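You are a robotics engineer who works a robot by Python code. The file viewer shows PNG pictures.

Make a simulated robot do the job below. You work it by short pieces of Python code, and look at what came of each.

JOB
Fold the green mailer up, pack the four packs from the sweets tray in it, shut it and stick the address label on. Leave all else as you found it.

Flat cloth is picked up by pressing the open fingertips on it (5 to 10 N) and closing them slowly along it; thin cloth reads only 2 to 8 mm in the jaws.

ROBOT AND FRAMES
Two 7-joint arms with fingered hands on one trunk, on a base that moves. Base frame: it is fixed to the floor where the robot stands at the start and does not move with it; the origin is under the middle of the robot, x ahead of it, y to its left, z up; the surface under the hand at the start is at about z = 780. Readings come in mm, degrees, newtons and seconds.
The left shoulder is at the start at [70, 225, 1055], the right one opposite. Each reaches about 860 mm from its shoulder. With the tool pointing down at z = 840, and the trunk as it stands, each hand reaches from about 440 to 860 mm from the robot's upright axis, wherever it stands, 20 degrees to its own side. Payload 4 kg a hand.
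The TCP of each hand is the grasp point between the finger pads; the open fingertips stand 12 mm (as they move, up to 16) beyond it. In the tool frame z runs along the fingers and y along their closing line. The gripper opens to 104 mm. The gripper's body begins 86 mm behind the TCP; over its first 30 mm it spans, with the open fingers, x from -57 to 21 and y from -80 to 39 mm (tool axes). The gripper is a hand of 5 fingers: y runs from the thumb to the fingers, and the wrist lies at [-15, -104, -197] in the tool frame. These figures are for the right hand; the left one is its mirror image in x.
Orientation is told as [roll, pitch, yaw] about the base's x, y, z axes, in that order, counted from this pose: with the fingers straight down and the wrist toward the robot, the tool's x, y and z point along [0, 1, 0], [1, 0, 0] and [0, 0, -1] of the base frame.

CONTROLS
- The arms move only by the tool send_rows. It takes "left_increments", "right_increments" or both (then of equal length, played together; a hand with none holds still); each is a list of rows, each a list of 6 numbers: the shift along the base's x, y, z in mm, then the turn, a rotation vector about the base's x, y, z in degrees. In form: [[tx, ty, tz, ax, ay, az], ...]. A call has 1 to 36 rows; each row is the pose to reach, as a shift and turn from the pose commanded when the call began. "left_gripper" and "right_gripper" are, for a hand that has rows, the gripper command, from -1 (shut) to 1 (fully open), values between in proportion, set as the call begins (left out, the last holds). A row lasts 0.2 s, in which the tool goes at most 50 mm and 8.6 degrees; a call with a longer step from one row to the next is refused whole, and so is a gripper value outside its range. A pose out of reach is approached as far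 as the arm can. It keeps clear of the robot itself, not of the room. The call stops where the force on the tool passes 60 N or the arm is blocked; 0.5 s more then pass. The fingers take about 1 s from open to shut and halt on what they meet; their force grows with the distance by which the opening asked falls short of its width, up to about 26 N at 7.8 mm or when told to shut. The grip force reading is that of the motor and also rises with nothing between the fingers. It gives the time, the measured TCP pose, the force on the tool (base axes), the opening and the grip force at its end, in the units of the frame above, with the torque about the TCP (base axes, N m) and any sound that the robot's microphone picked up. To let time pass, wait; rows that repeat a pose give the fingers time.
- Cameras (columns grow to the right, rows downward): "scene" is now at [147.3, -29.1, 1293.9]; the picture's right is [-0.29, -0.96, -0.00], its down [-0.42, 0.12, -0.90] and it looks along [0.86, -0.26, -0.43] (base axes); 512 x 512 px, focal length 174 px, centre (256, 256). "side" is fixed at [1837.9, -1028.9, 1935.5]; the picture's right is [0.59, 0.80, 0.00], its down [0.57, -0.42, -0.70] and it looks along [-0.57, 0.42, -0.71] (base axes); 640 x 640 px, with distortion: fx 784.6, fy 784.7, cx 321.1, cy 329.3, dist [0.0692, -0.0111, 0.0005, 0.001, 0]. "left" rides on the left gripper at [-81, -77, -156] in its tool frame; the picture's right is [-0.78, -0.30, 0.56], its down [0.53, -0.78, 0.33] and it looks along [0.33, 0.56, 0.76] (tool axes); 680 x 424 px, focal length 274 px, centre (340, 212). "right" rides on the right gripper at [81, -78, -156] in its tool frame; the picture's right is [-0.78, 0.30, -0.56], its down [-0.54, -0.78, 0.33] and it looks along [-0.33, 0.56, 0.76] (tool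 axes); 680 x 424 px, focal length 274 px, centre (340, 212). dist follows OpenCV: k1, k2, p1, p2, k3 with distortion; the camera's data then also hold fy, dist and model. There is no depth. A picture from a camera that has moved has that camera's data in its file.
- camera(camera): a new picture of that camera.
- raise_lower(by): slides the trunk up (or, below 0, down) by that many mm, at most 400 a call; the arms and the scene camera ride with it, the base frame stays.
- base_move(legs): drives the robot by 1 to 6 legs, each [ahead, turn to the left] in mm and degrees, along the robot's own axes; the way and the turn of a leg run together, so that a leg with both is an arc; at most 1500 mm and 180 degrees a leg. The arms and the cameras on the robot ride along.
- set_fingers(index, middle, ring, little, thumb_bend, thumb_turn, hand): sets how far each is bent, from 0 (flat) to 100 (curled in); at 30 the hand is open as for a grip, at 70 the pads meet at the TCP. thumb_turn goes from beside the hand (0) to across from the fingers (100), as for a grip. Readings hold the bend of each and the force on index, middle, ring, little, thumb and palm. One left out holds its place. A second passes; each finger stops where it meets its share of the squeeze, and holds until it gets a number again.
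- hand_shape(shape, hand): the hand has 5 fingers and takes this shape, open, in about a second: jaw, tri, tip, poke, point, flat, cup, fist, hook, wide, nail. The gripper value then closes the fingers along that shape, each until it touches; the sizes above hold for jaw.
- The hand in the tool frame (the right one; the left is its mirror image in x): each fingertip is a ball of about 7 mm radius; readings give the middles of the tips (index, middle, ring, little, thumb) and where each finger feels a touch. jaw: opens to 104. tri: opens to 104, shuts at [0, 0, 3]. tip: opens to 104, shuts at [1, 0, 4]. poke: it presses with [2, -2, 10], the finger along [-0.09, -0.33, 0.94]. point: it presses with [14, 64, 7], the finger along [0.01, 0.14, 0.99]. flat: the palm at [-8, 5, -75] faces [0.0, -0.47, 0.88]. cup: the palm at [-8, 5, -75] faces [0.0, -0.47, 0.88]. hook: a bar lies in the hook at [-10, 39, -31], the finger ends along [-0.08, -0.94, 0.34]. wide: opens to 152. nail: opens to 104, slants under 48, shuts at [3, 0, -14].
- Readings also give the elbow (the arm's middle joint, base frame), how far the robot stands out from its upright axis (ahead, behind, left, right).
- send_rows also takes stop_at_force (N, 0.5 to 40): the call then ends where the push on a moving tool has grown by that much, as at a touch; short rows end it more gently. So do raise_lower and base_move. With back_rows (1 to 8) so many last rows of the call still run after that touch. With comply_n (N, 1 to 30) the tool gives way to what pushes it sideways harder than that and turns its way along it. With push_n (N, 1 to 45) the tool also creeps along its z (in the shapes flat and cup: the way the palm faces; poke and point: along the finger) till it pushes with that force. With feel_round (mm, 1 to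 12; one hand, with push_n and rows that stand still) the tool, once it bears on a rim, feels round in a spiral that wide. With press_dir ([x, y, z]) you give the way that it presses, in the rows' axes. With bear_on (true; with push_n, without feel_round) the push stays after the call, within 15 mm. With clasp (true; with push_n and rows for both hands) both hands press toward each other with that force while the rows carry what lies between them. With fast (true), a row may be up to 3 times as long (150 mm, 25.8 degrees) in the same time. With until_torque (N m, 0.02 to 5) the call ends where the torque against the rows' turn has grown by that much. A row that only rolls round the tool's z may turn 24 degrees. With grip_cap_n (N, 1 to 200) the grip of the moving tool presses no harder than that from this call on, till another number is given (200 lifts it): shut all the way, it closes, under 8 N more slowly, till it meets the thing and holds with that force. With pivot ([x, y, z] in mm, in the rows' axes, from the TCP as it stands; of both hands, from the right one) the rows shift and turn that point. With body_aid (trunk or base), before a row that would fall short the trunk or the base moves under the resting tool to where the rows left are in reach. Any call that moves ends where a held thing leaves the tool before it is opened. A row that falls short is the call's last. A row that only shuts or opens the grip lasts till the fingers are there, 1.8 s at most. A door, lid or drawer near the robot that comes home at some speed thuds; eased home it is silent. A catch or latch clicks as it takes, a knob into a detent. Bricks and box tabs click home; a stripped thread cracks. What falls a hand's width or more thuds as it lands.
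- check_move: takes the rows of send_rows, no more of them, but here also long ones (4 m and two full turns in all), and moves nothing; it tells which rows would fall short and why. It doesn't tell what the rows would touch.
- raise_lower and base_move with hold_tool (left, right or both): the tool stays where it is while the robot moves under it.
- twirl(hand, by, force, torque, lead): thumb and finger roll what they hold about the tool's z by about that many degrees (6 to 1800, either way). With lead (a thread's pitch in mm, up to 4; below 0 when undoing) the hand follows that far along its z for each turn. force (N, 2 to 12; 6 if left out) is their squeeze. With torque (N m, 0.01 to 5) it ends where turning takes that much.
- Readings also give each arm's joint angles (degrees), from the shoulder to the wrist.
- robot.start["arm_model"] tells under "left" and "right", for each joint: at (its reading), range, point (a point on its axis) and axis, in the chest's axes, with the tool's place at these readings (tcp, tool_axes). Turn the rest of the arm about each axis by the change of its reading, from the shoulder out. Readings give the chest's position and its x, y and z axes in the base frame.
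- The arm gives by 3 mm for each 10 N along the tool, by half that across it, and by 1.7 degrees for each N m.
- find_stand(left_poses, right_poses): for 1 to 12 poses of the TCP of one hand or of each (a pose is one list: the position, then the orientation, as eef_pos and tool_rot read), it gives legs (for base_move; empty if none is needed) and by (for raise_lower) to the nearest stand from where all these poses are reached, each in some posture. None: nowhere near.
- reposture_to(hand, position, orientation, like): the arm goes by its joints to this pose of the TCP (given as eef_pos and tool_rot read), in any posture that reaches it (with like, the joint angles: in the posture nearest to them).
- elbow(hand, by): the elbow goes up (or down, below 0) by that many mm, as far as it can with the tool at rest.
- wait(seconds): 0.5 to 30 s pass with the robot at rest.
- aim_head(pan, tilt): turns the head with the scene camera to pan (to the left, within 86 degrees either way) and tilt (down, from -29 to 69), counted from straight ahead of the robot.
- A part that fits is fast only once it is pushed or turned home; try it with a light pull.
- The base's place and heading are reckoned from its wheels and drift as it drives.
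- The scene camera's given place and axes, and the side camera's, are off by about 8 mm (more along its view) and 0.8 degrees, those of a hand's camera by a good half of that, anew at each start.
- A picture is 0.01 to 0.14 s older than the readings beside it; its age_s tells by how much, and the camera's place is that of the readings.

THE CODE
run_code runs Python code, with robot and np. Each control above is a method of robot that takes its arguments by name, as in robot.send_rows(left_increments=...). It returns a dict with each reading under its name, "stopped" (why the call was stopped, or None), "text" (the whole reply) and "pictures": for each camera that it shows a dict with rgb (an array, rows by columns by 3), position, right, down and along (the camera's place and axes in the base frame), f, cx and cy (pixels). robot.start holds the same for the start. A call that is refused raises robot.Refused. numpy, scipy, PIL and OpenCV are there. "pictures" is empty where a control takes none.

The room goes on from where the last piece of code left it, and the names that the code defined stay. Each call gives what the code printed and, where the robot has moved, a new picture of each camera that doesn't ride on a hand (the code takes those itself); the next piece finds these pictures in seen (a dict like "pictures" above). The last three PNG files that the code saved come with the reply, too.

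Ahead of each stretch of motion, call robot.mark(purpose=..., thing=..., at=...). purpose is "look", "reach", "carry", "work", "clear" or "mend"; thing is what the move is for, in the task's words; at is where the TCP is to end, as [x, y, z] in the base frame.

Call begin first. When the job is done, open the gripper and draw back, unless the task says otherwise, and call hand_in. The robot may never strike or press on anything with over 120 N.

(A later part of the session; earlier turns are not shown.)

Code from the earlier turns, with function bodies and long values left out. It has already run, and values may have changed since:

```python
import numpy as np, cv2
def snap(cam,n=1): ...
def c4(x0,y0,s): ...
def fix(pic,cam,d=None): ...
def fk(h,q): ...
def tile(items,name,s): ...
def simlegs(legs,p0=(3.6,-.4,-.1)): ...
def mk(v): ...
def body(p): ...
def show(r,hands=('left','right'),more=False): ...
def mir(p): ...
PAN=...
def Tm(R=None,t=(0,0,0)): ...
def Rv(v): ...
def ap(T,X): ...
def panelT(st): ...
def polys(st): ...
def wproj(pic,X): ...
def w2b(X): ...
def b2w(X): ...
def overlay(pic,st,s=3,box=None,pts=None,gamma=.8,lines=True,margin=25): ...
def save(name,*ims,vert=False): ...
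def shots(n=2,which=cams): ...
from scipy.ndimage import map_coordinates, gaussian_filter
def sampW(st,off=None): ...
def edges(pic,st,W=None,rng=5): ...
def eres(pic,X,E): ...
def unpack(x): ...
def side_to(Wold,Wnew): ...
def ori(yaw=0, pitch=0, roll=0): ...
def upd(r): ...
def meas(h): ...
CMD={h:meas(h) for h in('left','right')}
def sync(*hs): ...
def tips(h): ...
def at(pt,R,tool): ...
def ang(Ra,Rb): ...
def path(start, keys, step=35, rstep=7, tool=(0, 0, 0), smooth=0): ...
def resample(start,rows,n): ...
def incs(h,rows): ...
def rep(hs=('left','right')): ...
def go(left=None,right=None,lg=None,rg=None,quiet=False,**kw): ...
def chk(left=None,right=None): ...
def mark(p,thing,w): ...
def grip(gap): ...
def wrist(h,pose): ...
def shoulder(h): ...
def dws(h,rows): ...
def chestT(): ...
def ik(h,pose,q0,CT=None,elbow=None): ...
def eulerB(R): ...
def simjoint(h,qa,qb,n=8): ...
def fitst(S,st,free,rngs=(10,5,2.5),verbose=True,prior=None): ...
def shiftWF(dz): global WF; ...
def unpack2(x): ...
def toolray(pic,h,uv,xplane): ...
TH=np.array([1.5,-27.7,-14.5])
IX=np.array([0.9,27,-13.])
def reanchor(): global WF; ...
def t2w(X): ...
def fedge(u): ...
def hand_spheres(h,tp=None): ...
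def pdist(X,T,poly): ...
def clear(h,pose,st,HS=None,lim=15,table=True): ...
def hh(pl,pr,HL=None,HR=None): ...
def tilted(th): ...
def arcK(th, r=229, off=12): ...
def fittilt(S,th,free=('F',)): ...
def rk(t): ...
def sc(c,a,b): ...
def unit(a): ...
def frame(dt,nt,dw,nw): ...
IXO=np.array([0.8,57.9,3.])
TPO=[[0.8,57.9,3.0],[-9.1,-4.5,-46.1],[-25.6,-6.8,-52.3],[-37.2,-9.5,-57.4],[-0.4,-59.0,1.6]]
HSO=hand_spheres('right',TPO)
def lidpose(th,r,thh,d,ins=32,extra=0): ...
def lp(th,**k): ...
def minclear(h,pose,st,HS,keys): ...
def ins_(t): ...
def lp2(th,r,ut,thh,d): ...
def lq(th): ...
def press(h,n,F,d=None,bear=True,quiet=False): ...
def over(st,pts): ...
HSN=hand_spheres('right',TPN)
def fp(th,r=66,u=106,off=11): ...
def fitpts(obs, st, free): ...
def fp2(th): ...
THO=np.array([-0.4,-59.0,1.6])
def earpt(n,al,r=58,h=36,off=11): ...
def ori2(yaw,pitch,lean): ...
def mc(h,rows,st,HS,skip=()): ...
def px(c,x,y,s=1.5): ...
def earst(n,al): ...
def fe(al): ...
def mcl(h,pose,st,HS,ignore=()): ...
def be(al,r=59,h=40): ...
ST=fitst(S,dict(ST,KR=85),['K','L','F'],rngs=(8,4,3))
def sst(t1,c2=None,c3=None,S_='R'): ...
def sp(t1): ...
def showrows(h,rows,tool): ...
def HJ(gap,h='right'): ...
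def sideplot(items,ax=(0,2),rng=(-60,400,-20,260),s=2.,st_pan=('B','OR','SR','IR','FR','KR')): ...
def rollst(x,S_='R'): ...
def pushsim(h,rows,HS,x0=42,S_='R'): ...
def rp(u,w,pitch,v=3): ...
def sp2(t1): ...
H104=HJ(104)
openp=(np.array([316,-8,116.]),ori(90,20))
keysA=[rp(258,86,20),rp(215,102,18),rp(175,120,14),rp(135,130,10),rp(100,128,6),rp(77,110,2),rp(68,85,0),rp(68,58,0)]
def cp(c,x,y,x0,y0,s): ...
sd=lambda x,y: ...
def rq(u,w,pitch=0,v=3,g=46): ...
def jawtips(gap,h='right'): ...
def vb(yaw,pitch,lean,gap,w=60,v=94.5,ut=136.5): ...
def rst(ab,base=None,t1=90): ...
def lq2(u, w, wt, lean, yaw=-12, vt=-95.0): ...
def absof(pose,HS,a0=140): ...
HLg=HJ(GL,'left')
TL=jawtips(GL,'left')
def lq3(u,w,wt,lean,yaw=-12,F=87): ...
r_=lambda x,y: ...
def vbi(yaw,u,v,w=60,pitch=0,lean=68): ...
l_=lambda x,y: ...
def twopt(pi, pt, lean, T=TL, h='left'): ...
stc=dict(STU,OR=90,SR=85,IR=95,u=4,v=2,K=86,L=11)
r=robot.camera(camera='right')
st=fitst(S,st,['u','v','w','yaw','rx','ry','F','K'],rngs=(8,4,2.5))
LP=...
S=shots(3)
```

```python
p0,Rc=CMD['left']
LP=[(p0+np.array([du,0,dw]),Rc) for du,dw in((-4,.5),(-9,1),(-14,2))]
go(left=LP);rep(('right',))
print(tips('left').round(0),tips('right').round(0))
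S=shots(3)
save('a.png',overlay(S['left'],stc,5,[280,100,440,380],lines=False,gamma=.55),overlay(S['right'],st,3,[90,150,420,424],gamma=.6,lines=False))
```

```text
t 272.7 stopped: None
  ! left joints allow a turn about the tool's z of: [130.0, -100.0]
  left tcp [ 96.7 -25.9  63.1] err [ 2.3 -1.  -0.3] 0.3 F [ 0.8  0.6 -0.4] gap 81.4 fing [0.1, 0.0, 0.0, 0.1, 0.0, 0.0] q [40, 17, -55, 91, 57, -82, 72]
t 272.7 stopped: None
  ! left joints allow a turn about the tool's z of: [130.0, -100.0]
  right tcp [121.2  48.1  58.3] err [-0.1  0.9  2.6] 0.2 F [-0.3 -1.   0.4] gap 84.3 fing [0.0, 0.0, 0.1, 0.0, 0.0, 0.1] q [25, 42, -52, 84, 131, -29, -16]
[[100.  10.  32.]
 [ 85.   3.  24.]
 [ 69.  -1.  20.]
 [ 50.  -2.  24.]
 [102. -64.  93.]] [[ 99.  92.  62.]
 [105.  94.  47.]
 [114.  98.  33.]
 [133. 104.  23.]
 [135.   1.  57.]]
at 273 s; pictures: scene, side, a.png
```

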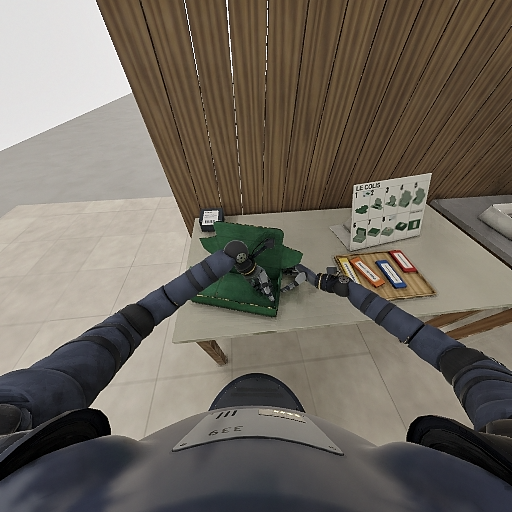

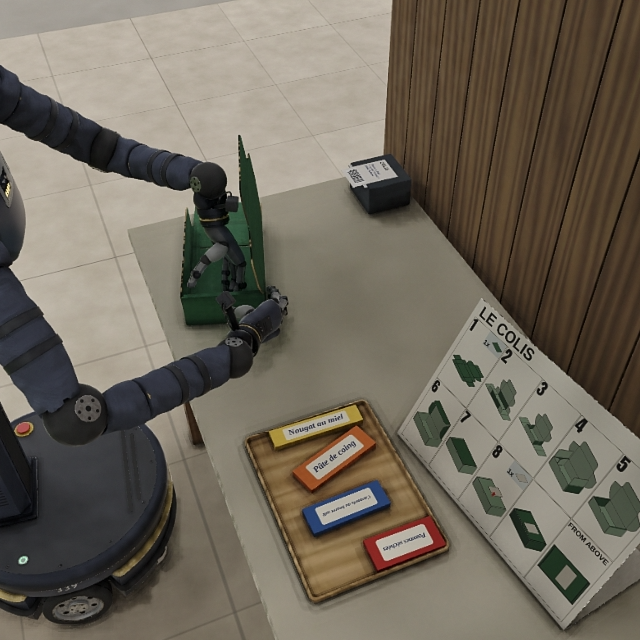

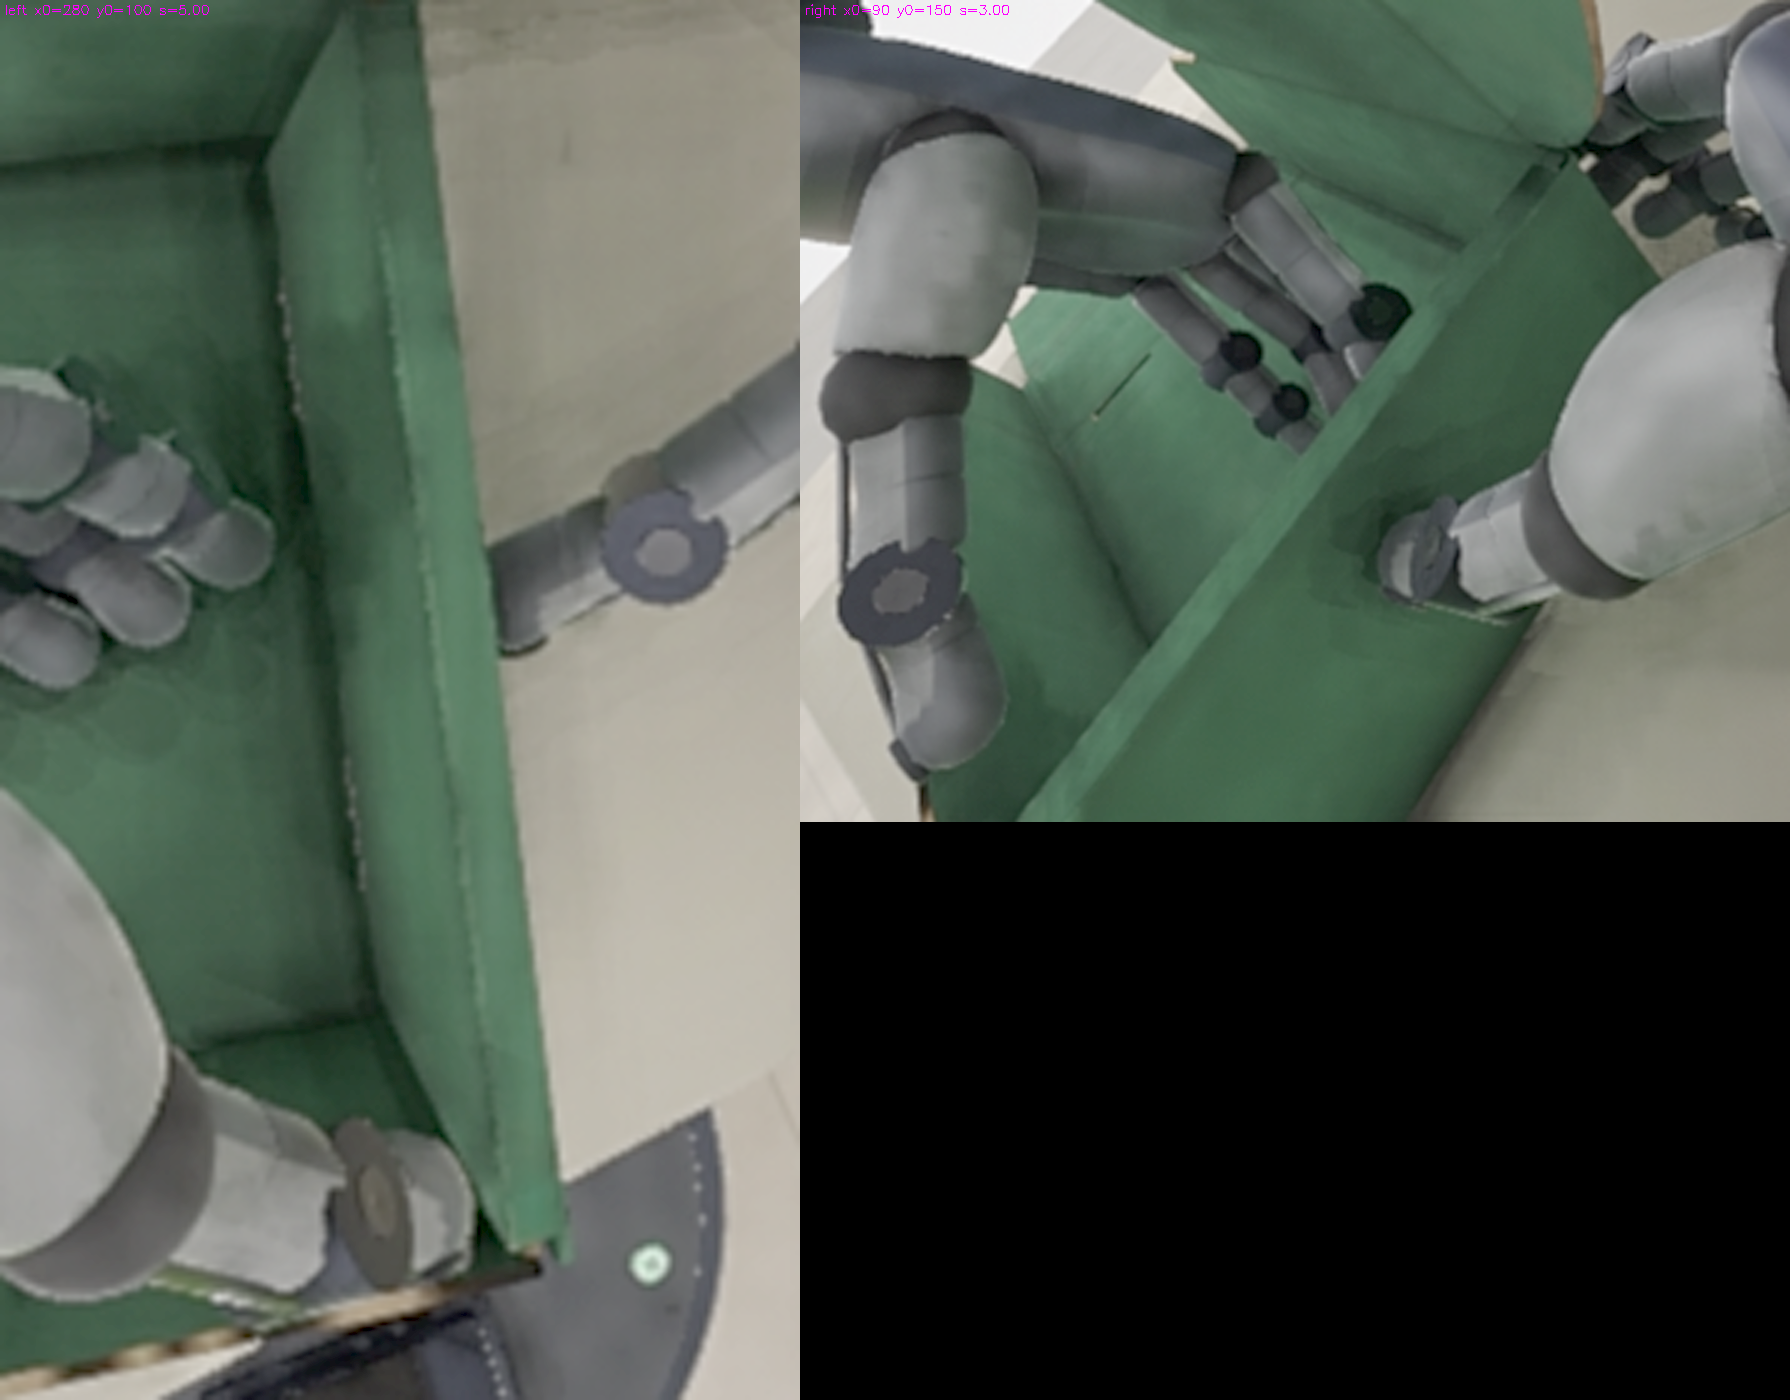

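```python
ST.update(F=86,K=85,L=11,FR=90,KR=90,OR=90,SR=88,IR=92,rx=0.,ry=0.,w=3.)
S=shots(3)
st=fitst(S,dict(ST,u=-1,v=0,yaw=1),['u','v','yaw','F','K','L'],rngs=(8,4,2.5))
ST.update(st);reanchor();sync()
print({k:round(v,1) for k,v in ST.items()})
print('shoulders',shoulder('left').round(0),shoulder('right').round(0))
print('over',over(ST,[(-285.5,-75),(-285.5,0),(-285.5,75),(-203,-82),(-125,-82),(125,-82)]))
print('table corners',t2w([[-274,-217,0],[190,-160,0],[-345,335,0]]).round(0))
print('tray',t2w([[365,-65,0],[725,215,0],[403,70,0],[477,83,0],[580,75,0],[666,147,0]]).round(0),'printer',t2w([[-290,335,0],[-185,335,0],[-185,460,0]]).round(0))
MX=np.diag([-1.,1,1])
def mirr(q): return (MX@q[0],MX@q[1]@MX)
print('fe',dws('left',[mirr(fe(a)) for a in(-12,0,40,80,120,160)]))
print('be',dws('left',[mirr(be(a)) for a in(-12,0,40,80,120,160)]))
print('sp',dws('left',[mirr(sp(a)) for a in(0,20,50,88)]))
print('jaw',dws('left',[mirr(openp)]+[mirr(q) for q in keysA]))
save('a.png',overlay(S['scene'],ST,800),overlay(S['side'],ST,800))
```

```text
{'side': 80, 'scene': 62, 'left': 14, 'right': 47} med 0.35 {'u': (-4.0, 0.3), 'v': (-1.1, 0.7), 'yaw': (-1.6, 0.1), 'F': (89.9, 0.6), 'K': (86.5, 0.6), 'L': (11.0, 0.6)}
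{'F': 89.9, 'K': 86.5, 'FR': 90, 'FL': 0.0, 'KR': 90, 'KL': 0.0, 'L': 11.0, 'DR': 0.0, 'DL': 0.0, 'T': 0.0, 'OR': 90, 'OL': 0.0, 'SR': 88, 'SL': 0.0, 'IR': 92, 'IL': 0.0, 'u': 0.0, 'v': 0.0, 'w': 3.0, 'yaw': 0.0, 'rx': 0.0, 'ry': 0.0}
shoulders [-102. -437.  444.] [ 341. -357.  444.]
over [((-285.5, -75), -177, 32), ((-285.5, 0), -248, 9), ((-285.5, 75), -320, -13), ((-203, -82), -145, -44), ((-125, -82), -122, -119), ((125, -82), -48, -357)]
table corners [[-201. -234.    2.]
 [ 245.  -95.    2.]
 [-370.  297.    2.]]
tray [[400.  30.   2.]
 [704. 370.   2.]
 [413. 170.   2.]
 [484. 196.   2.]
 [587. 206.   2.]
 [658. 293.   2.]] printer [[-316.  307.    2.]
 [-213.  325.    2.]
 [-235.  448.    2.]]
fe [367 376 421 442 440 435]
be [661 650 604 550 489 434]
sp [504 470 423 387]
jaw [611 610 575 539 509 489 480 482 492]
at 273 s; pictures: a.png
```

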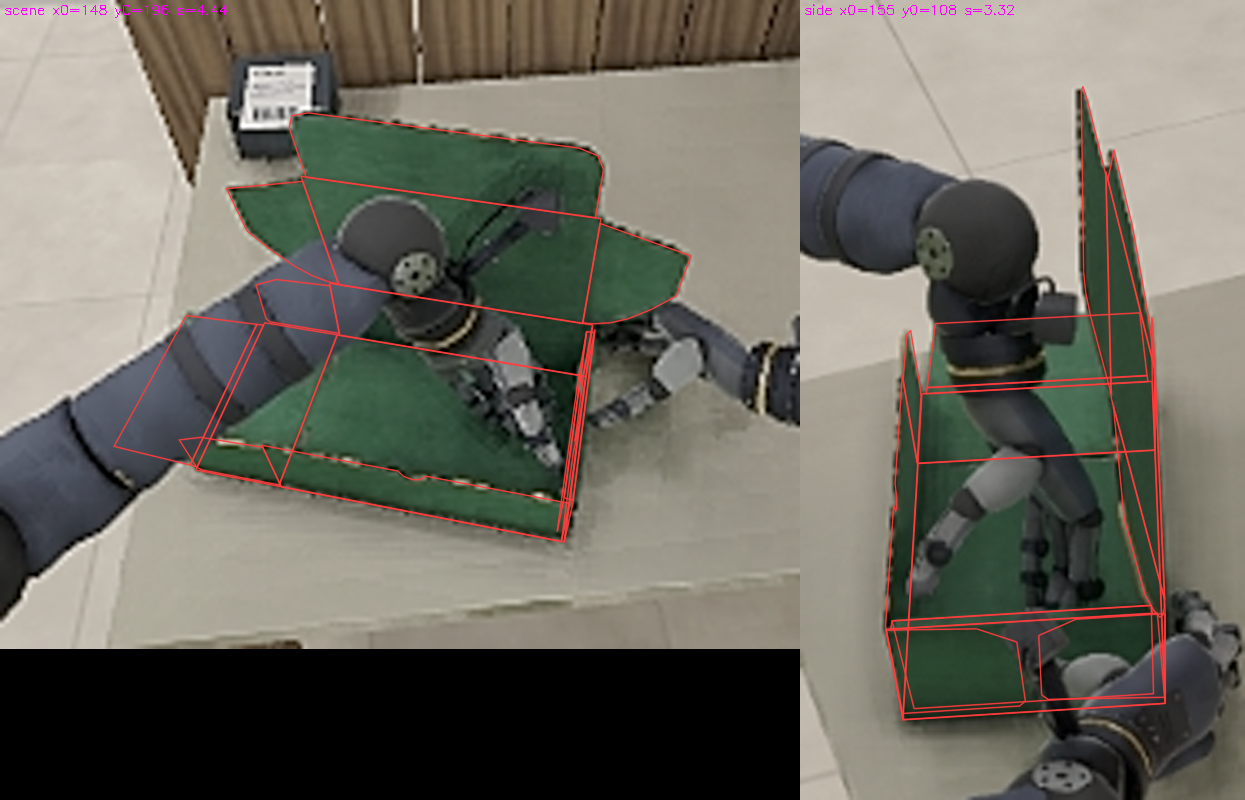

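```python
Lh=CMD['left'];print(Lh[0],tips('left').round(0),tips('right').round(0))
Lout=(np.array([-45,-38,118.]),ori2(-22,-18,-24))
LP=path(Lh,[(Lh[0]+[-50,-6,22],Lh[1]),Lout],step=30,smooth=15)
Rpre=(np.array([104,-22,122.]),ori(90,-3))
RP=path(CMD['right'],[(CMD['right'][0]+[14,10,0],CMD['right'][1]),(CMD['right'][0]+[80,8,4],CMD['right'][1]),(np.array([215,-5,90.]),ori2(50,5,42)),(np.array([175,-25,125.]),ori2(80,2,12)),Rpre],step=38,smooth=12)
LPx=LP+[LP[-1]]*(len(RP)-len(LP))
for a,b in zip(LPx,RP):print(a[0].round(0),mcl('left',a,ST,HLg),b[0].round(0),mcl('right',b,ST,H104),hh(a,b,HLg,H104),dws('right',[b]))
```

```text
[101.30904722 -22.0441372   63.07623111] [[104.  14.  32.]
 [ 89.   7.  24.]
 [ 73.   2.  20.]
 [ 54.   0.  24.]
 [108. -60.  93.]] [[100.  95.  62.]
 [106.  98.  47.]
 [116. 102.  33.]
 [134. 109.  23.]
 [139.   6.  57.]]
[ 76. -25.  74.] (3.9, 'camera', 'T') [158.  62.  60.] (20.5, 'index_tip', 'K') (88, 'index_tip', 'thumb_tip') [510]
[ 50. -28.  85.] (8.4, 'camera', 'T') [195.  61.  62.] (38.0, 'index_tip', 'DR') (141, 'index', 'index_tip') [511]
[ 34. -30.  91.] (20.1, 'camera', 'T') [206.  48.  68.] (30.6, 'index_tip', 'DR') (148, 'index_tip', 'index_tip') [501]
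[ 21. -31.  95.] (24.5, 'palm', 'L') [208.  36.  73.] (22.4, 'index_tip', 'DR') (146, 'index_tip', 'index_tip') [489]
[  8. -33. 100.] (25.6, 'palm', 'L') [210.  23.  78.] (23.0, 'index_tip', 'DR') (147, 'index_tip', 'index_tip') [476]
[ -5. -34. 104.] (26.4, 'palm', 'L') [212.  10.  84.] (26.8, 'index', 'DR') (149, 'index_tip', 'index_tip') [462]
[-19. -35. 109.] (26.8, 'palm', 'L') [214.  -2.  89.] (25.0, 'middle', 'DR') (153, 'index_tip', 'index_tip') [447]
[-32. -37. 113.] (27.2, 'palm', 'L') [210.  -8.  94.] (18.4, 'ring', 'DR') (154, 'index_tip', 'index_tip') [438]
[-45. -38. 118.] (27.0, 'palm', 'L') [204. -11. 100.] (8.4, 'ring', 'DR') (154, 'index_tip', 'index_tip') [430]
[-45. -38. 118.] (27.0, 'palm', 'L') [197. -14. 105.] (3.4, 'little', 'DR') (145, 'index_tip', 'index_tip') [422]
[-45. -38. 118.] (27.0, 'palm', 'L') [191. -17. 111.] (5.5, 'little', 'DR') (137, 'index_tip', 'index_tip') [414]
[-45. -38. 118.] (27.0, 'palm', 'L') [185. -20. 116.] (7.4, 'palm', 'DR') (130, 'index_tip', 'index_tip') [406]
[-45. -38. 118.] (27.0, 'palm', 'L') [178. -23. 122.] (10.5, 'palm', 'DR') (124, 'index_tip', 'index_tip') [397]
[-45. -38. 118.] (27.0, 'palm', 'L') [162. -24. 124.] (16.5, 'palm', 'DR') (104, 'index', 'ring') [392]
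[-45. -38. 118.] (27.0, 'palm', 'L') [133. -23. 123.] (22.1, 'palm', 'DR') (72, 'index', 'ring') [393]
[-45. -38. 118.] (27.0, 'palm', 'L') [104. -22. 122.] (28.8, 'palm', 'L') (41, 'index', 'ring') [396]
at 273 s; pictures: none, as the robot has not moved
```

```python
Lout=(np.array([-55,-45,122.]),ori2(-26,-14,-24))
LP=path(Lh,[(Lh[0]+[-40,-12,22],Lh[1]),Lout],step=30,smooth=15)
Rpre=(np.array([106,-24,122.]),ori(90,-3))
RP=path(CMD['right'],[(CMD['right'][0]+[14,10,0],CMD['right'][1]),(CMD['right'][0]+[80,8,4],CMD['right'][1]),(np.array([218,-22,90.]),ori2(50,5,42)),(np.array([175,-36,122.]),ori2(80,2,12)),Rpre],step=38,smooth=12)
LPx=LP+[LP[-1]]*(len(RP)-len(LP))
print([mcl('left',a,ST,HLg)[0] for a in LP],[mcl('right',b,ST,H104)[0] for b in RP])
mark('clear','mailer right side wall',Rpre[0])
go(left=LPx,right=RP,rg=1.0)
S=shots(4)
st=fitst(S,ST,['u','v','yaw','F','K','L'],rngs=(4,2.5))
uv=wproj(S['left'],[[118,-38,3],[118,38,3]]);print(uv,b2w(S['left']['position']))
c=uv.mean(0).astype(int)
save('a.png',overlay(S['left'],st,1.5,[0,0,680,424],gamma=.7),overlay(S['left'],st,6,[max(0,c[0]-70),max(0,c[1]-70),min(680,c[0]+70),min(424,c[1]+70)],lines=False,gamma=.55))
```

```text
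[7.9, 18.7, 30.1, 31.4, 33.1, 33.5, 34.5, 34.4, 32.9] [20.5, 38.0, 30.0, 24.4, 29.3, 34.3, 36.4, 28.8, 23.1, 16.9, 19.1, 19.2, 22.2, 26.1, 27.9, 30.8]
t 276.5 stopped: None
  ! left joints allow a turn about the tool's z of: [170.0, -180.0]
  ! right joints allow a turn about the tool's z of: [100.0, -170.0]
  left tcp [-57.6 -43.3 122.8] err [-2.6  1.7  0.8] 0.1 F [ 0.8 -0.7  0.6] gap 81.4 fing [0.0, 0.1, 0.1, 0.0, 0.0, 0.0] q [40, 42, -47, 106, 75, -75, 15]
  right tcp [104.1 -25.  120.7] err [-1.9 -1.  -1.3] 0.3 F [0.3 1.  0.1] gap 97.6 fing [0.1, 0.1, 0.0, 0.0, 0.0, 0.0] q [54, 39, -69, 111, 73, -64, -16]
{'side': 56, 'scene': 58, 'left': 35, 'right': 40} med 0.33 {'u': (2.4, 0.3), 'v': (3.9, 0.5), 'yaw': (0.2, 0.1), 'F': (88.9, 2.7), 'K': (89.4, 0.4), 'L': (8.1, 0.5)}
[[436.64020944 165.90023949]
 [385.80783081 136.74284616]] [-67.63482365 -79.84258599 311.07918967]
at 281 s; pictures: scene, side, a.png
```

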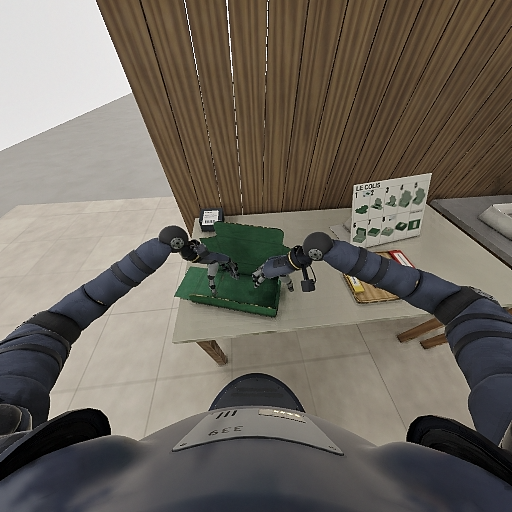

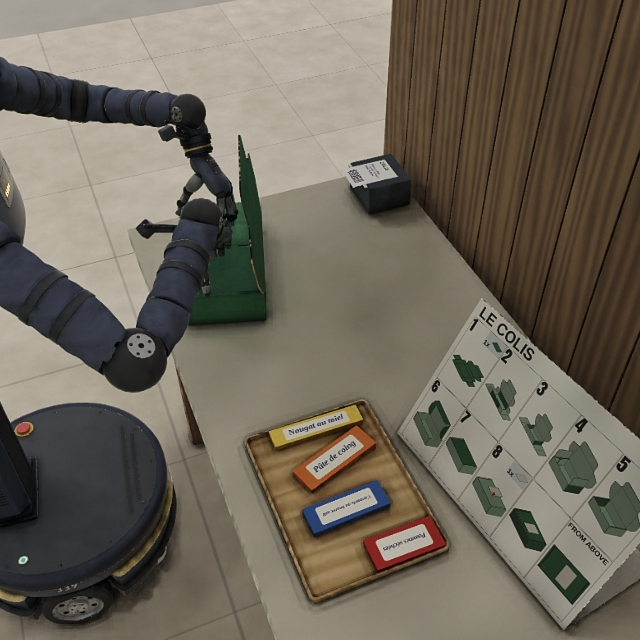

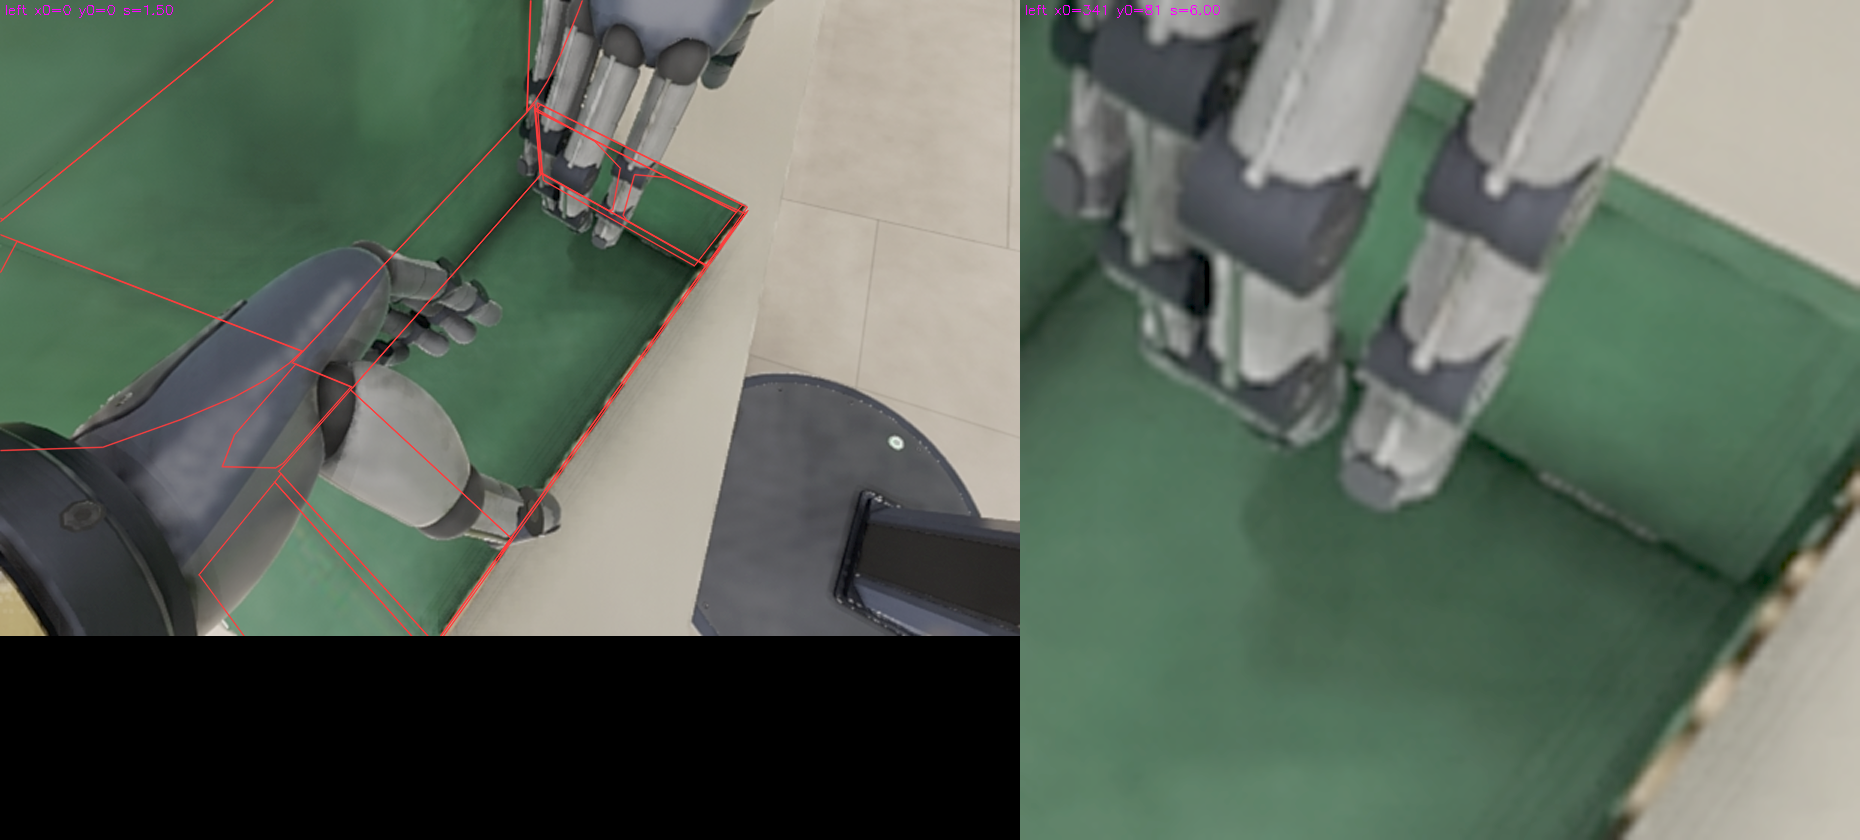

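```python
S=shots(6,('left','scene'))
im=S['left']['rgb'].astype(float)
a_=np.array([341+(1540-1020)/6,81+477/6])-.5;b_=np.array([341+(1657-1020)/6,81+541/6])-.5
d=unit(b_-a_);n=np.array([-d[1],d[0]]);offs=np.arange(-6,6.1,.5)
def prof(t0,t1):
    T_=np.linspace(t0,t1,60);P_=a_+(b_-a_)*T_[:,None,None]+n*offs[None,:,None]
    return np.stack([map_coordinates(im[...,c],[P_[...,1],P_[...,0]],order=1).mean(0) for c in range(3)],1)
p1,p2=prof(.1,.9),(prof(1.15,1.55)+prof(-.45,-.1))/2
for o,x,y in zip(offs,p1,p2):print(o,x.round(0),y.round(0))
print('px per mm of height',np.diff(wproj(S['left'],[[119,-38,3],[119,-38,4]]),axis=0)@n,'per mm of u',np.diff(wproj(S['left'],[[119,-38,3],[120,-38,3]]),axis=0)@n)
```

```text
-6.0 [22. 42. 28.] [23. 42. 27.]
-5.5 [22. 41. 26.] [22. 41. 26.]
-5.0 [21. 39. 25.] [21. 39. 25.]
-4.5 [20. 38. 24.] [20. 38. 25.]
-4.0 [19. 36. 24.] [20. 37. 24.]
-3.5 [19. 35. 23.] [20. 36. 24.]
-3.0 [18. 34. 22.] [20. 35. 24.]
-2.5 [18. 32. 21.] [20. 34. 23.]
-2.0 [19. 31. 21.] [18. 32. 22.]
-1.5 [21. 32. 23.] [15. 28. 18.]
-1.0 [24. 34. 26.] [10. 21. 12.]
-0.5 [27. 36. 28.] [ 5. 16.  7.]
0.0 [23. 31. 24.] [ 3. 13.  5.]
0.5 [15. 23. 16.] [ 4. 13.  6.]
1.0 [10. 18. 11.] [ 6. 15.  7.]
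1.5 [ 8. 18. 10.] [ 7. 17.  9.]
2.0 [10. 20. 12.] [ 9. 20. 12.]
2.5 [11. 22. 14.] [11. 21. 13.]
3.0 [12. 23. 15.] [12. 23. 14.]
3.5 [12. 24. 15.] [12. 24. 15.]
4.0 [13. 25. 16.] [12. 24. 15.]
4.5 [13. 25. 16.] [12. 24. 15.]
5.0 [13. 26. 16.] [13. 25. 16.]
5.5 [14. 27. 17.] [13. 26. 16.]
6.0 [15. 27. 17.] [13. 26. 16.]
px per mm of height [-0.44387901] per mm of u [-0.72665832]
at 287 s; pictures: none, as the robot has not moved
```

```python
ST.update(u=1.2,v=2.,yaw=.1,F=88.5,K=87.5,L=10);reanchor();sync()
def mirHS(H): return (H[0],H[1]*[-1,1,1],H[2])
HSOl,HSNl=mirHS(HSO),mirHS(HSN);THOl,IXOl,THl,IXl=[x*[-1,1,1] for x in(THO,IXO,TH,IX)]
def earst(n,al,base=None):
    st=dict(ST if base is None else base);st[n]=al;return st
def fel(al,r=58,h=38): return at(earpt('FL',al,r,h),ori2(np.interp(al,[0,143],[-8,-15]),np.interp(al,[0,143,162],[14,22,14]),np.interp(al,[0,70,143,162],[-12,-25,-36,-38])),THOl)
PRh=at([48,0,10],ori(90,-3),jawtips(104)[1])
print(clear('right',PRh,ST,H104))
for al in(-14,0,25,50,75,100,120,140,158):
    q=fel(al);print(al,(q[0]+q[1]@THOl).round(0),{k:v for k,v in clear('left',q,earst('FL',max(al,0)),HSOl,12).items()},hh(q,PRh,HSOl,H104),dws('left',[q]))
ST2=earst('FL',86)
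best={}
for al in(-14,0,30,60,90,110,135,158):
    out=[]
    for yw in(-30,-20,-10,0,10,20,30):
      for p in(-40,-30,-20,-10,0):
        for ln in(35,45,55,65):
            q=at(earpt('KL',al,59,40,10.5),ori2(yw,p,-ln),IXOl)
            if dws('left',[q])[0]>615:continue
            c=mcl('left',q,earst('KL',max(al,0),ST2),HSOl,(('index_tip','KL'),))
            out.append((c[0],yw,p,ln,c[1:],int(dws('left',[q])[0])))
    print(al,sorted(out,reverse=True)[:5])
```

```text
{('middle_tip', 'B'): 0, ('index_tip', 'B'): 1, ('middle_tip', 'table'): 3, ('ring_tip', 'B'): 4, ('index_tip', 'table'): 4, ('ring_tip', 'table'): 7, ('thumb', 'OR'): 10, ('thumb', 'SR'): 10, ('thumb_tip', 'table'): 11}
-14 [-177. -108.   40.] {} (191, 'index_tip', 'ring') [365]
0 [-181.  -94.   41.] {('thumb_tip', 'FL'): 1, ('thumb', 'FL'): 6} (195, 'index_tip', 'ring') [376]
25 [-180.  -68.   41.] {('thumb_tip', 'FL'): 0, ('thumb', 'FL'): 8} (197, 'index_tip', 'ring') [402]
50 [-169.  -46.   42.] {('thumb_tip', 'FL'): 0, ('thumb', 'FL'): 10, ('index_tip', 'KL'): 11} (191, 'index_tip', 'ring') [424]
75 [-149.  -30.   42.] {('index_tip', 'KL'): -4, ('thumb_tip', 'FL'): 0, ('index_tip', 'DL'): 3, ('index', 'DL'): 3, ('index_tip', 'K'): 9, ('thumb', 'FL'): 10} (177, 'index_tip', 'ring') [438]
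100 [-124.  -24.   43.] {('index_tip', 'K'): -7, ('index_tip', 'DL'): -6, ('index_tip', 'L'): -3, ('index', 'DL'): -3, ('index_tip', 'KL'): -2, ('thumb_tip', 'FL'): 0, ('index', 'L'): 4, ('index', 'K'): 6, ('thumb', 'FL'): 8, ('index', 'KL'): 9} (152, 'thumb_tip', 'ring') [443]
120 [-104.  -27.   42.] {('index_tip', 'K'): -6, ('index_tip', 'L'): -3, ('index', 'L'): 0, ('thumb_tip', 'FL'): 1, ('index', 'DL'): 2, ('index_tip', 'DL'): 3, ('thumb', 'FL'): 5, ('index', 'K'): 8} (134, 'thumb_tip', 'ring') [441]
140 [-86. -37.  42.] {('thumb', 'FL'): 0, ('thumb_tip', 'FL'): 0, ('index_tip', 'K'): 4, ('index_tip', 'L'): 5, ('index', 'L'): 10} (119, 'thumb_tip', 'middle') [436]
158 [-73. -51.  42.] {('thumb', 'FL'): -2, ('thumb_tip', 'FL'): 0} (96, 'index_tip', 'little') [437]
-14 [(16.4, -20, -20, 35, ('middle', 'KL'), 614), (15.1, 10, -40, 35, ('middle', 'KL'), 608), (13.8, -10, -20, 45, ('middle', 'KL'), 615), (13.5, 0, -30, 35, ('middle', 'KL'), 594), (12.9, -10, -10, 55, ('middle', 'KL'), 612)]
0 [(8.1, 10, -40, 35, ('index', 'KL'), 597), (7.9, -10, -30, 35, ('index', 'KL'), 609), (6.4, 0, -30, 45, ('index', 'KL'), 609), (6.3, 0, -30, 35, ('index', 'KL'), 584), (6.1, 20, -40, 35, ('index', 'KL'), 571)]
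30 [(14.3, 10, -40, 55, ('index', 'KL'), 614), (13.3, 10, -40, 45, ('index', 'KL'), 590), (13.3, 0, -30, 55, ('index', 'KL'), 609), (13.0, -10, -30, 45, ('index', 'KL'), 611), (12.9, 0, -40, 35, ('index', 'KL'), 594)]
60 [(18.8, 10, -40, 65, ('index', 'KL'), 611), (18.4, 0, -30, 65, ('index', 'KL'), 610), (18.2, 20, -40, 65, ('index', 'KL'), 578), (17.7, 10, -30, 65, ('index', 'KL'), 576), (17.2, 10, -40, 55, ('index', 'KL'), 585)]
90 [(18.5, 20, -40, 65, ('index', 'KL'), 555), (18.2, 10, -30, 65, ('index', 'KL'), 553), (17.6, 10, -20, 65, ('little', 'OL'), 520), (17.6, 0, -20, 65, ('little', 'OL'), 554), (17.4, 10, -40, 65, ('index', 'KL'), 588)]
110 [(15.8, 0, -20, 65, ('index', 'KL'), 545), (15.5, -10, -10, 65, ('little', 'OL'), 548), (15.4, 10, -30, 65, ('thumb_tip', 'FL'), 544), (14.6, -20, 0, 55, ('index', 'KL'), 527), (14.1, 20, -40, 65, ('thumb_tip', 'FL'), 546)]
135 [(8.3, -30, 0, 65, ('index', 'KL'), 586), (7.8, -20, -10, 65, ('index', 'KL'), 580), (7.8, -30, 0, 55, ('index', 'KL'), 558), (7.3, -10, -20, 65, ('index', 'KL'), 576), (7.0, 0, -30, 65, ('index', 'KL'), 576)]
158 [(1.8, 10, -30, 55, ('index', 'KL'), 523), (1.6, 30, -30, 35, ('little', 'FL'), 436), (1.6, 0, -20, 45, ('index', 'KL'), 496), (1.3, 20, -40, 55, ('index', 'KL'), 528), (1.2, 20, -30, 35, ('index', 'KL'), 459)]
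at 287 s; pictures: none, as the robot has not moved
```

```python
def nailtips(g,h='left'):
    t=np.array(TPO,float).copy();t[0]=[.8,g/2+7,3];t[4]=[-.4,-g/2-7.5,2]
    if h=='left':t[:,0]*=-1
    return t
N66=nailtips(66);HN66=hand_spheres('left',N66)
def fel(al,r=58,h=38): return at(earpt('FL',al,r,h),ori2(np.interp(al,[0,143],[-8,-15]),np.interp(al,[0,143,162],[14,20,12]),np.interp(al,[0,70,143,162],[-12,-25,-36,-38])),N66[4])
for al in(-14,0,25,50,75,100,120,140,158):
    q=fel(al);print(al,(q[0]+q[1]@N66[4]).round(0),clear('left',q,earst('FL',max(al,0)),HN66,12),hh(q,PRh,HN66,H104)[0])
def bel(al,r=59,h=40):
    t=[-14,30,90,135,160];return at(earpt('KL',al,r,h,10.5),ori2(np.interp(al,t,[5,8,8,10,12]),np.interp(al,t,[-32,-34,-30,-28,-28]),-np.interp(al,t,[38,48,58,56,52])),IXOl)
for al in(-14,0,25,50,75,100,120,140,156):
    q=bel(al);print(al,(q[0]+q[1]@IXOl).round(0),clear('left',q,earst('KL',max(al,0),ST2),HSOl,12),hh(q,PRh,HSOl,H104)[0],dws('left',[q]))
```

```text
-14 [-177. -108.   40.] {('middle', 'FL'): 10, ('ring', 'FL'): 11, ('middle_tip', 'FL'): 11, ('ring_tip', 'FL'): 12} 199
0 [-181.  -94.   41.] {('thumb_tip', 'FL'): 1} 200
25 [-180.  -68.   41.] {('thumb_tip', 'FL'): 0} 197
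50 [-169.  -46.   42.] {('thumb_tip', 'FL'): 0} 187
75 [-149.  -30.   42.] {('thumb_tip', 'FL'): 0, ('thumb', 'FL'): 12} 170
100 [-124.  -24.   43.] {('thumb_tip', 'FL'): 0, ('thumb', 'FL'): 7} 147
120 [-104.  -27.   42.] {('thumb', 'FL'): 1, ('thumb_tip', 'FL'): 1} 127
140 [-86. -37.  42.] {('thumb', 'FL'): -5, ('thumb_tip', 'FL'): -3, ('thumb', 'F'): 11} 108
158 [-73. -51.  42.] {('thumb', 'FL'): -8, ('thumb_tip', 'FL'): -6, ('thumb', 'F'): 3, ('thumb_tip', 'F'): 12} 88
-14 [-178.  108.   42.] {} 219 [595]
0 [-182.   94.   43.] {('index_tip', 'KL'): 1, ('index', 'KL'): 6} 218 [592]
25 [-181.   68.   44.] {('index_tip', 'KL'): 0, ('index', 'KL'): 11} 210 [582]
50 [-169.   45.   45.] {('index_tip', 'KL'): 0} 194 [565]
75 [-148.   30.   45.] {('index_tip', 'KL'): 0} 173 [548]
100 [-123.   24.   46.] {('index_tip', 'KL'): 0} 147 [531]
120 [-103.   27.   45.] {('thumb_tip', 'FL'): 0, ('index_tip', 'KL'): 0, ('thumb_tip', 'F'): 3, ('middle', 'FL'): 8, ('middle_tip', 'FL'): 9} 127 [517]
140 [-85.  38.  45.] {('middle', 'FL'): -2, ('thumb_tip', 'FL'): -2, ('middle_tip', 'FL'): -1, ('index_tip', 'KL'): 0, ('thumb', 'FL'): 1, ('ring', 'FL'): 2, ('ring_tip', 'FL'): 4, ('thumb_tip', 'F'): 5, ('index', 'KL'): 8, ('thumb', 'F'): 10} 110 [508]
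156 [-73.  50.  44.] {('ring', 'FL'): -1, ('ring_tip', 'FL'): 0, ('index_tip', 'KL'): 0, ('index', 'KL'): 3, ('little', 'FL'): 5, ('little_tip', 'FL'): 6, ('thumb', 'FL'): 7, ('thumb_tip', 'FL'): 9, ('middle_tip', 'FL'): 12} 102 [504]
at 287 s; pictures: none, as the robot has not moved
```

```python
from scipy.optimize import minimize
def dvec(pose,st,HS,ignore=()):
    N,C,r=HS;X=pose[0]+C@pose[1].T;T=panelT(st);out=[X[:,2]-r]
    for k in PAN:
        d=pdist(X,T[k],PAN[k][3])-r
        for n,kk in ignore:
            if kk==k:d=np.where(N==n,d+99,d)
        out.append(d)
    return np.min(out,axis=0)
def optarc(name,als,tp,HS,tipname,x0,base,want=9,r=58,h=39,off=11,hand='left',dmax=612):
    sts=[earst(name,max(a,0),base) for a in als];pts=[earpt(name,a,r,h,off) for a in als];tt=(np.array(als)-als[0])/(als[-1]-als[0])
    def poses(x):
        x=x.reshape(3,3);Y=np.outer((1-tt)**2,x[0])+np.outer(2*tt*(1-tt),x[1])+np.outer(tt**2,x[2])
        return [at(p,ori2(*y),tp) for p,y in zip(pts,Y)],Y
    def f(x):
        Q,Y=poses(x);c=0
        for q,s in zip(Q,sts):
            d=dvec(q,s,HS,((tipname,name),));near=np.linalg.norm(HS[1]-tp,axis=1);c+=max(0,(np.minimum(want,near*.2)-d).max())**2+max(0,dws(hand,[q])[0]-dmax)**2*.2
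        return c+.002*(np.diff(Y,axis=0)**2).sum()*len(als)+.001*((x-x0)**2).sum()
    s=minimize(f,x0,method='Powell',options=dict(maxfev=700,xtol=.5,ftol=1e-2));return poses(s.x),s.fun
N86=nailtips(86);HN86=hand_spheres('left',N86)
alF=[-14,0,25,50,75,100,120,140,157]
(QF,YF),c=optarc('FL',alF,N86[4],HN86,'thumb_tip',np.array([-8,14,-12,-25,20,-28,-15,10,-38.]),ST);print(c)
for a,q,y in zip(alF,QF,YF):print(a,y.round(0),clear('left',q,earst('FL',max(a,0)),HN86,10),hh(q,PRh,HN86,H104)[0])
```

```text
4.679611049297369
-14 [-31.  24. -25.] {} 174
0 [-32.  26. -24.] {('thumb_tip', 'FL'): 0, ('thumb', 'FL'): 9} 177
25 [-32.  29. -24.] {('thumb_tip', 'FL'): 0} 176
50 [-34.  29. -25.] {('thumb_tip', 'FL'): 1} 165
75 [-36.  29. -26.] {('thumb_tip', 'FL'): 0} 145
100 [-38.  26. -29.] {('thumb_tip', 'FL'): 0} 117
120 [-41.  23. -31.] {('thumb_tip', 'FL'): 1, ('palm', 'DL'): 9, ('thumb', 'FL'): 10} 91
140 [-44.  19. -34.] {('thumb_tip', 'FL'): 0, ('thumb', 'FL'): 7} 63
157 [-47.  15. -37.] {('thumb_tip', 'FL'): 0, ('thumb', 'FL'): 4} 40
at 287 s; pictures: none, as the robot has not moved
```

```python
alK=[-14,0,25,50,75,100,120,140,156]
(QK,YK),c=optarc('KL',alK,N86[0],HN86,'index_tip',np.array([5,-32,-38,0,-25,-65,-5,-18,-50.]),ST2,r=59,h=42,off=10.5);print(c)
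for a,q,y in zip(alK,QK,YK):print(a,y.round(0),clear('left',q,earst('KL',max(a,0),ST2),HN86,10),hh(q,PRh,HN86,H104)[0],dws('left',[q]))
```

```text
107.51426380418114
-14 [ 10. -25. -56.] {('middle', 'KL'): 9} 220 [601]
0 [  5. -29. -52.] {('index_tip', 'KL'): 0} 219 [612]
25 [ -2. -33. -47.] {('index_tip', 'KL'): 1} 210 [613]
50 [ -6. -35. -43.] {('index_tip', 'KL'): 0} 195 [596]
75 [ -8. -34. -40.] {('index_tip', 'KL'): 0, ('palm', 'DL'): 8, ('index', 'KL'): 10} 173 [568]
100 [ -8. -30. -39.] {('index_tip', 'KL'): 0, ('index', 'KL'): 4, ('palm', 'DL'): 9} 147 [536]
120 [ -5. -26. -38.] {('index_tip', 'KL'): 0, ('index', 'KL'): 1, ('thumb_tip', 'FL'): 5} 127 [509]
140 [ -1. -20. -38.] {('index', 'KL'): -1, ('index_tip', 'KL'): 0, ('thumb_tip', 'FL'): 3, ('thumb', 'FL'): 4, ('ring', 'FL'): 5, ('ring_tip', 'FL'): 6} 110 [481]
156 [  3. -13. -39.] {('index', 'KL'): -2, ('index_tip', 'KL'): -1, ('little', 'FL'): 2, ('little_tip', 'FL'): 3, ('ring', 'FL'): 5, ('ring_tip', 'FL'): 6} 102 [459]
at 287 s; pictures: none, as the robot has not moved
```

```python
upd(robot.hand_shape(shape='nail',hand='left'))
LP=path(CMD['left'],[(QF[0][0]+[14,-4,62],QF[0][1]),QF[0]],step=35,smooth=20)
RP=path(CMD['right'],[(PRh[0]+[0,0,50],PRh[1]),(PRh[0]+[0,0,3],PRh[1])],step=20,smooth=15)
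print([mcl('left',a,ST,HN86)[0] for a in LP],[mcl('right',b,ST,H104)[0] for b in RP])
assert min(mcl('left',a,ST,HN86)[0] for a in LP)>5
mark('reach','mailer front left ear and box floor',QF[0][0])
go(left=LP,right=RP,lg=grip(86))
mark('work','hold the mailer down',PRh[0])
press('right',6,16)
print(tips('left').round(0),tips('right').round(0))
S=shots(2)
st=fitst(S,ST,['u','v','yaw','F','K'],rngs=(4,2.5))
save('a.png',overlay(S['left'],st,1.4,[0,0,680,424],gamma=.7,pts=tips('left')),overlay(S['side'],st,600))
```

```text
[37.4, 33.4, 30.5, 31.7, 28.5, 15.5, 14.2] [30.2, 27.3, 25.0, 22.6, 20.1, 3.0]
t 291.6 stopped: None
  ! left joints allow a turn about the tool's z of: [160.0, -10.0]
  ! right joints allow a turn about the tool's z of: [140.0, -160.0]
  left tcp [-161.7  -65.1   60.4] err [-0.8 -0.6 -1.8] 0.1 F [-1.  -0.6  0.3] gap 92.2 fing [0.0, 0.0, 0.0, 0.0, 0.0, 0.0] q [-3, 55, -20, 104, 108, -33, -41]
  right tcp [108.1 -10.3  20.9] err [1.4 0.7 0.8] 0.3 F [ 0.8 -0.1  0.7] gap 97.6 fing [0.0, 0.0, 0.0, 0.1, 0.1, 0.0] q [46, 37, -72, 99, 70, -54, -27]
t 293.4 stopped: None
  ! left_mean force: [0.06, -0.04, 0.02]
  ! right_mean force: [2.06, -2.41, 11.87]
  ! right_touch: [-, [-7.9, 60.4, 10.7], -, -, -]
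  ! right joints allow a turn about the tool's z of: [140.0, -160.0]
  right tcp [105.2 -10.2  15.4] err [0. 0. 0.] 0.0 F [ 5.7 -1.9 16.7] gap 96.7 fing [0.0, 16.6, 0.0, 0.1, 0.0, 0.0] q [45, 37, -71, 98, 71, -52, -29]
[[-143.  -26.   73.]
 [-195.  -73.   95.]
 [-213.  -69.   93.]
 [-226.  -66.   95.]
 [-176. -110.   40.]] [[ 46. -16.  11.]
 [ 48.   2.  11.]
 [ 47.  19.  14.]
 [ 48.  33.  33.]
 [165. -11.  16.]]
{'side': 83, 'scene': 70, 'left': 43, 'right': 42} med 0.29 {'u': (-0.7, 0.5), 'v': (-1.0, 0.3), 'yaw': (0.1, 0.1), 'F': (89.0, 0.4), 'K': (87.5, 0.1)}
at 296 s; pictures: scene, side, a.png
```

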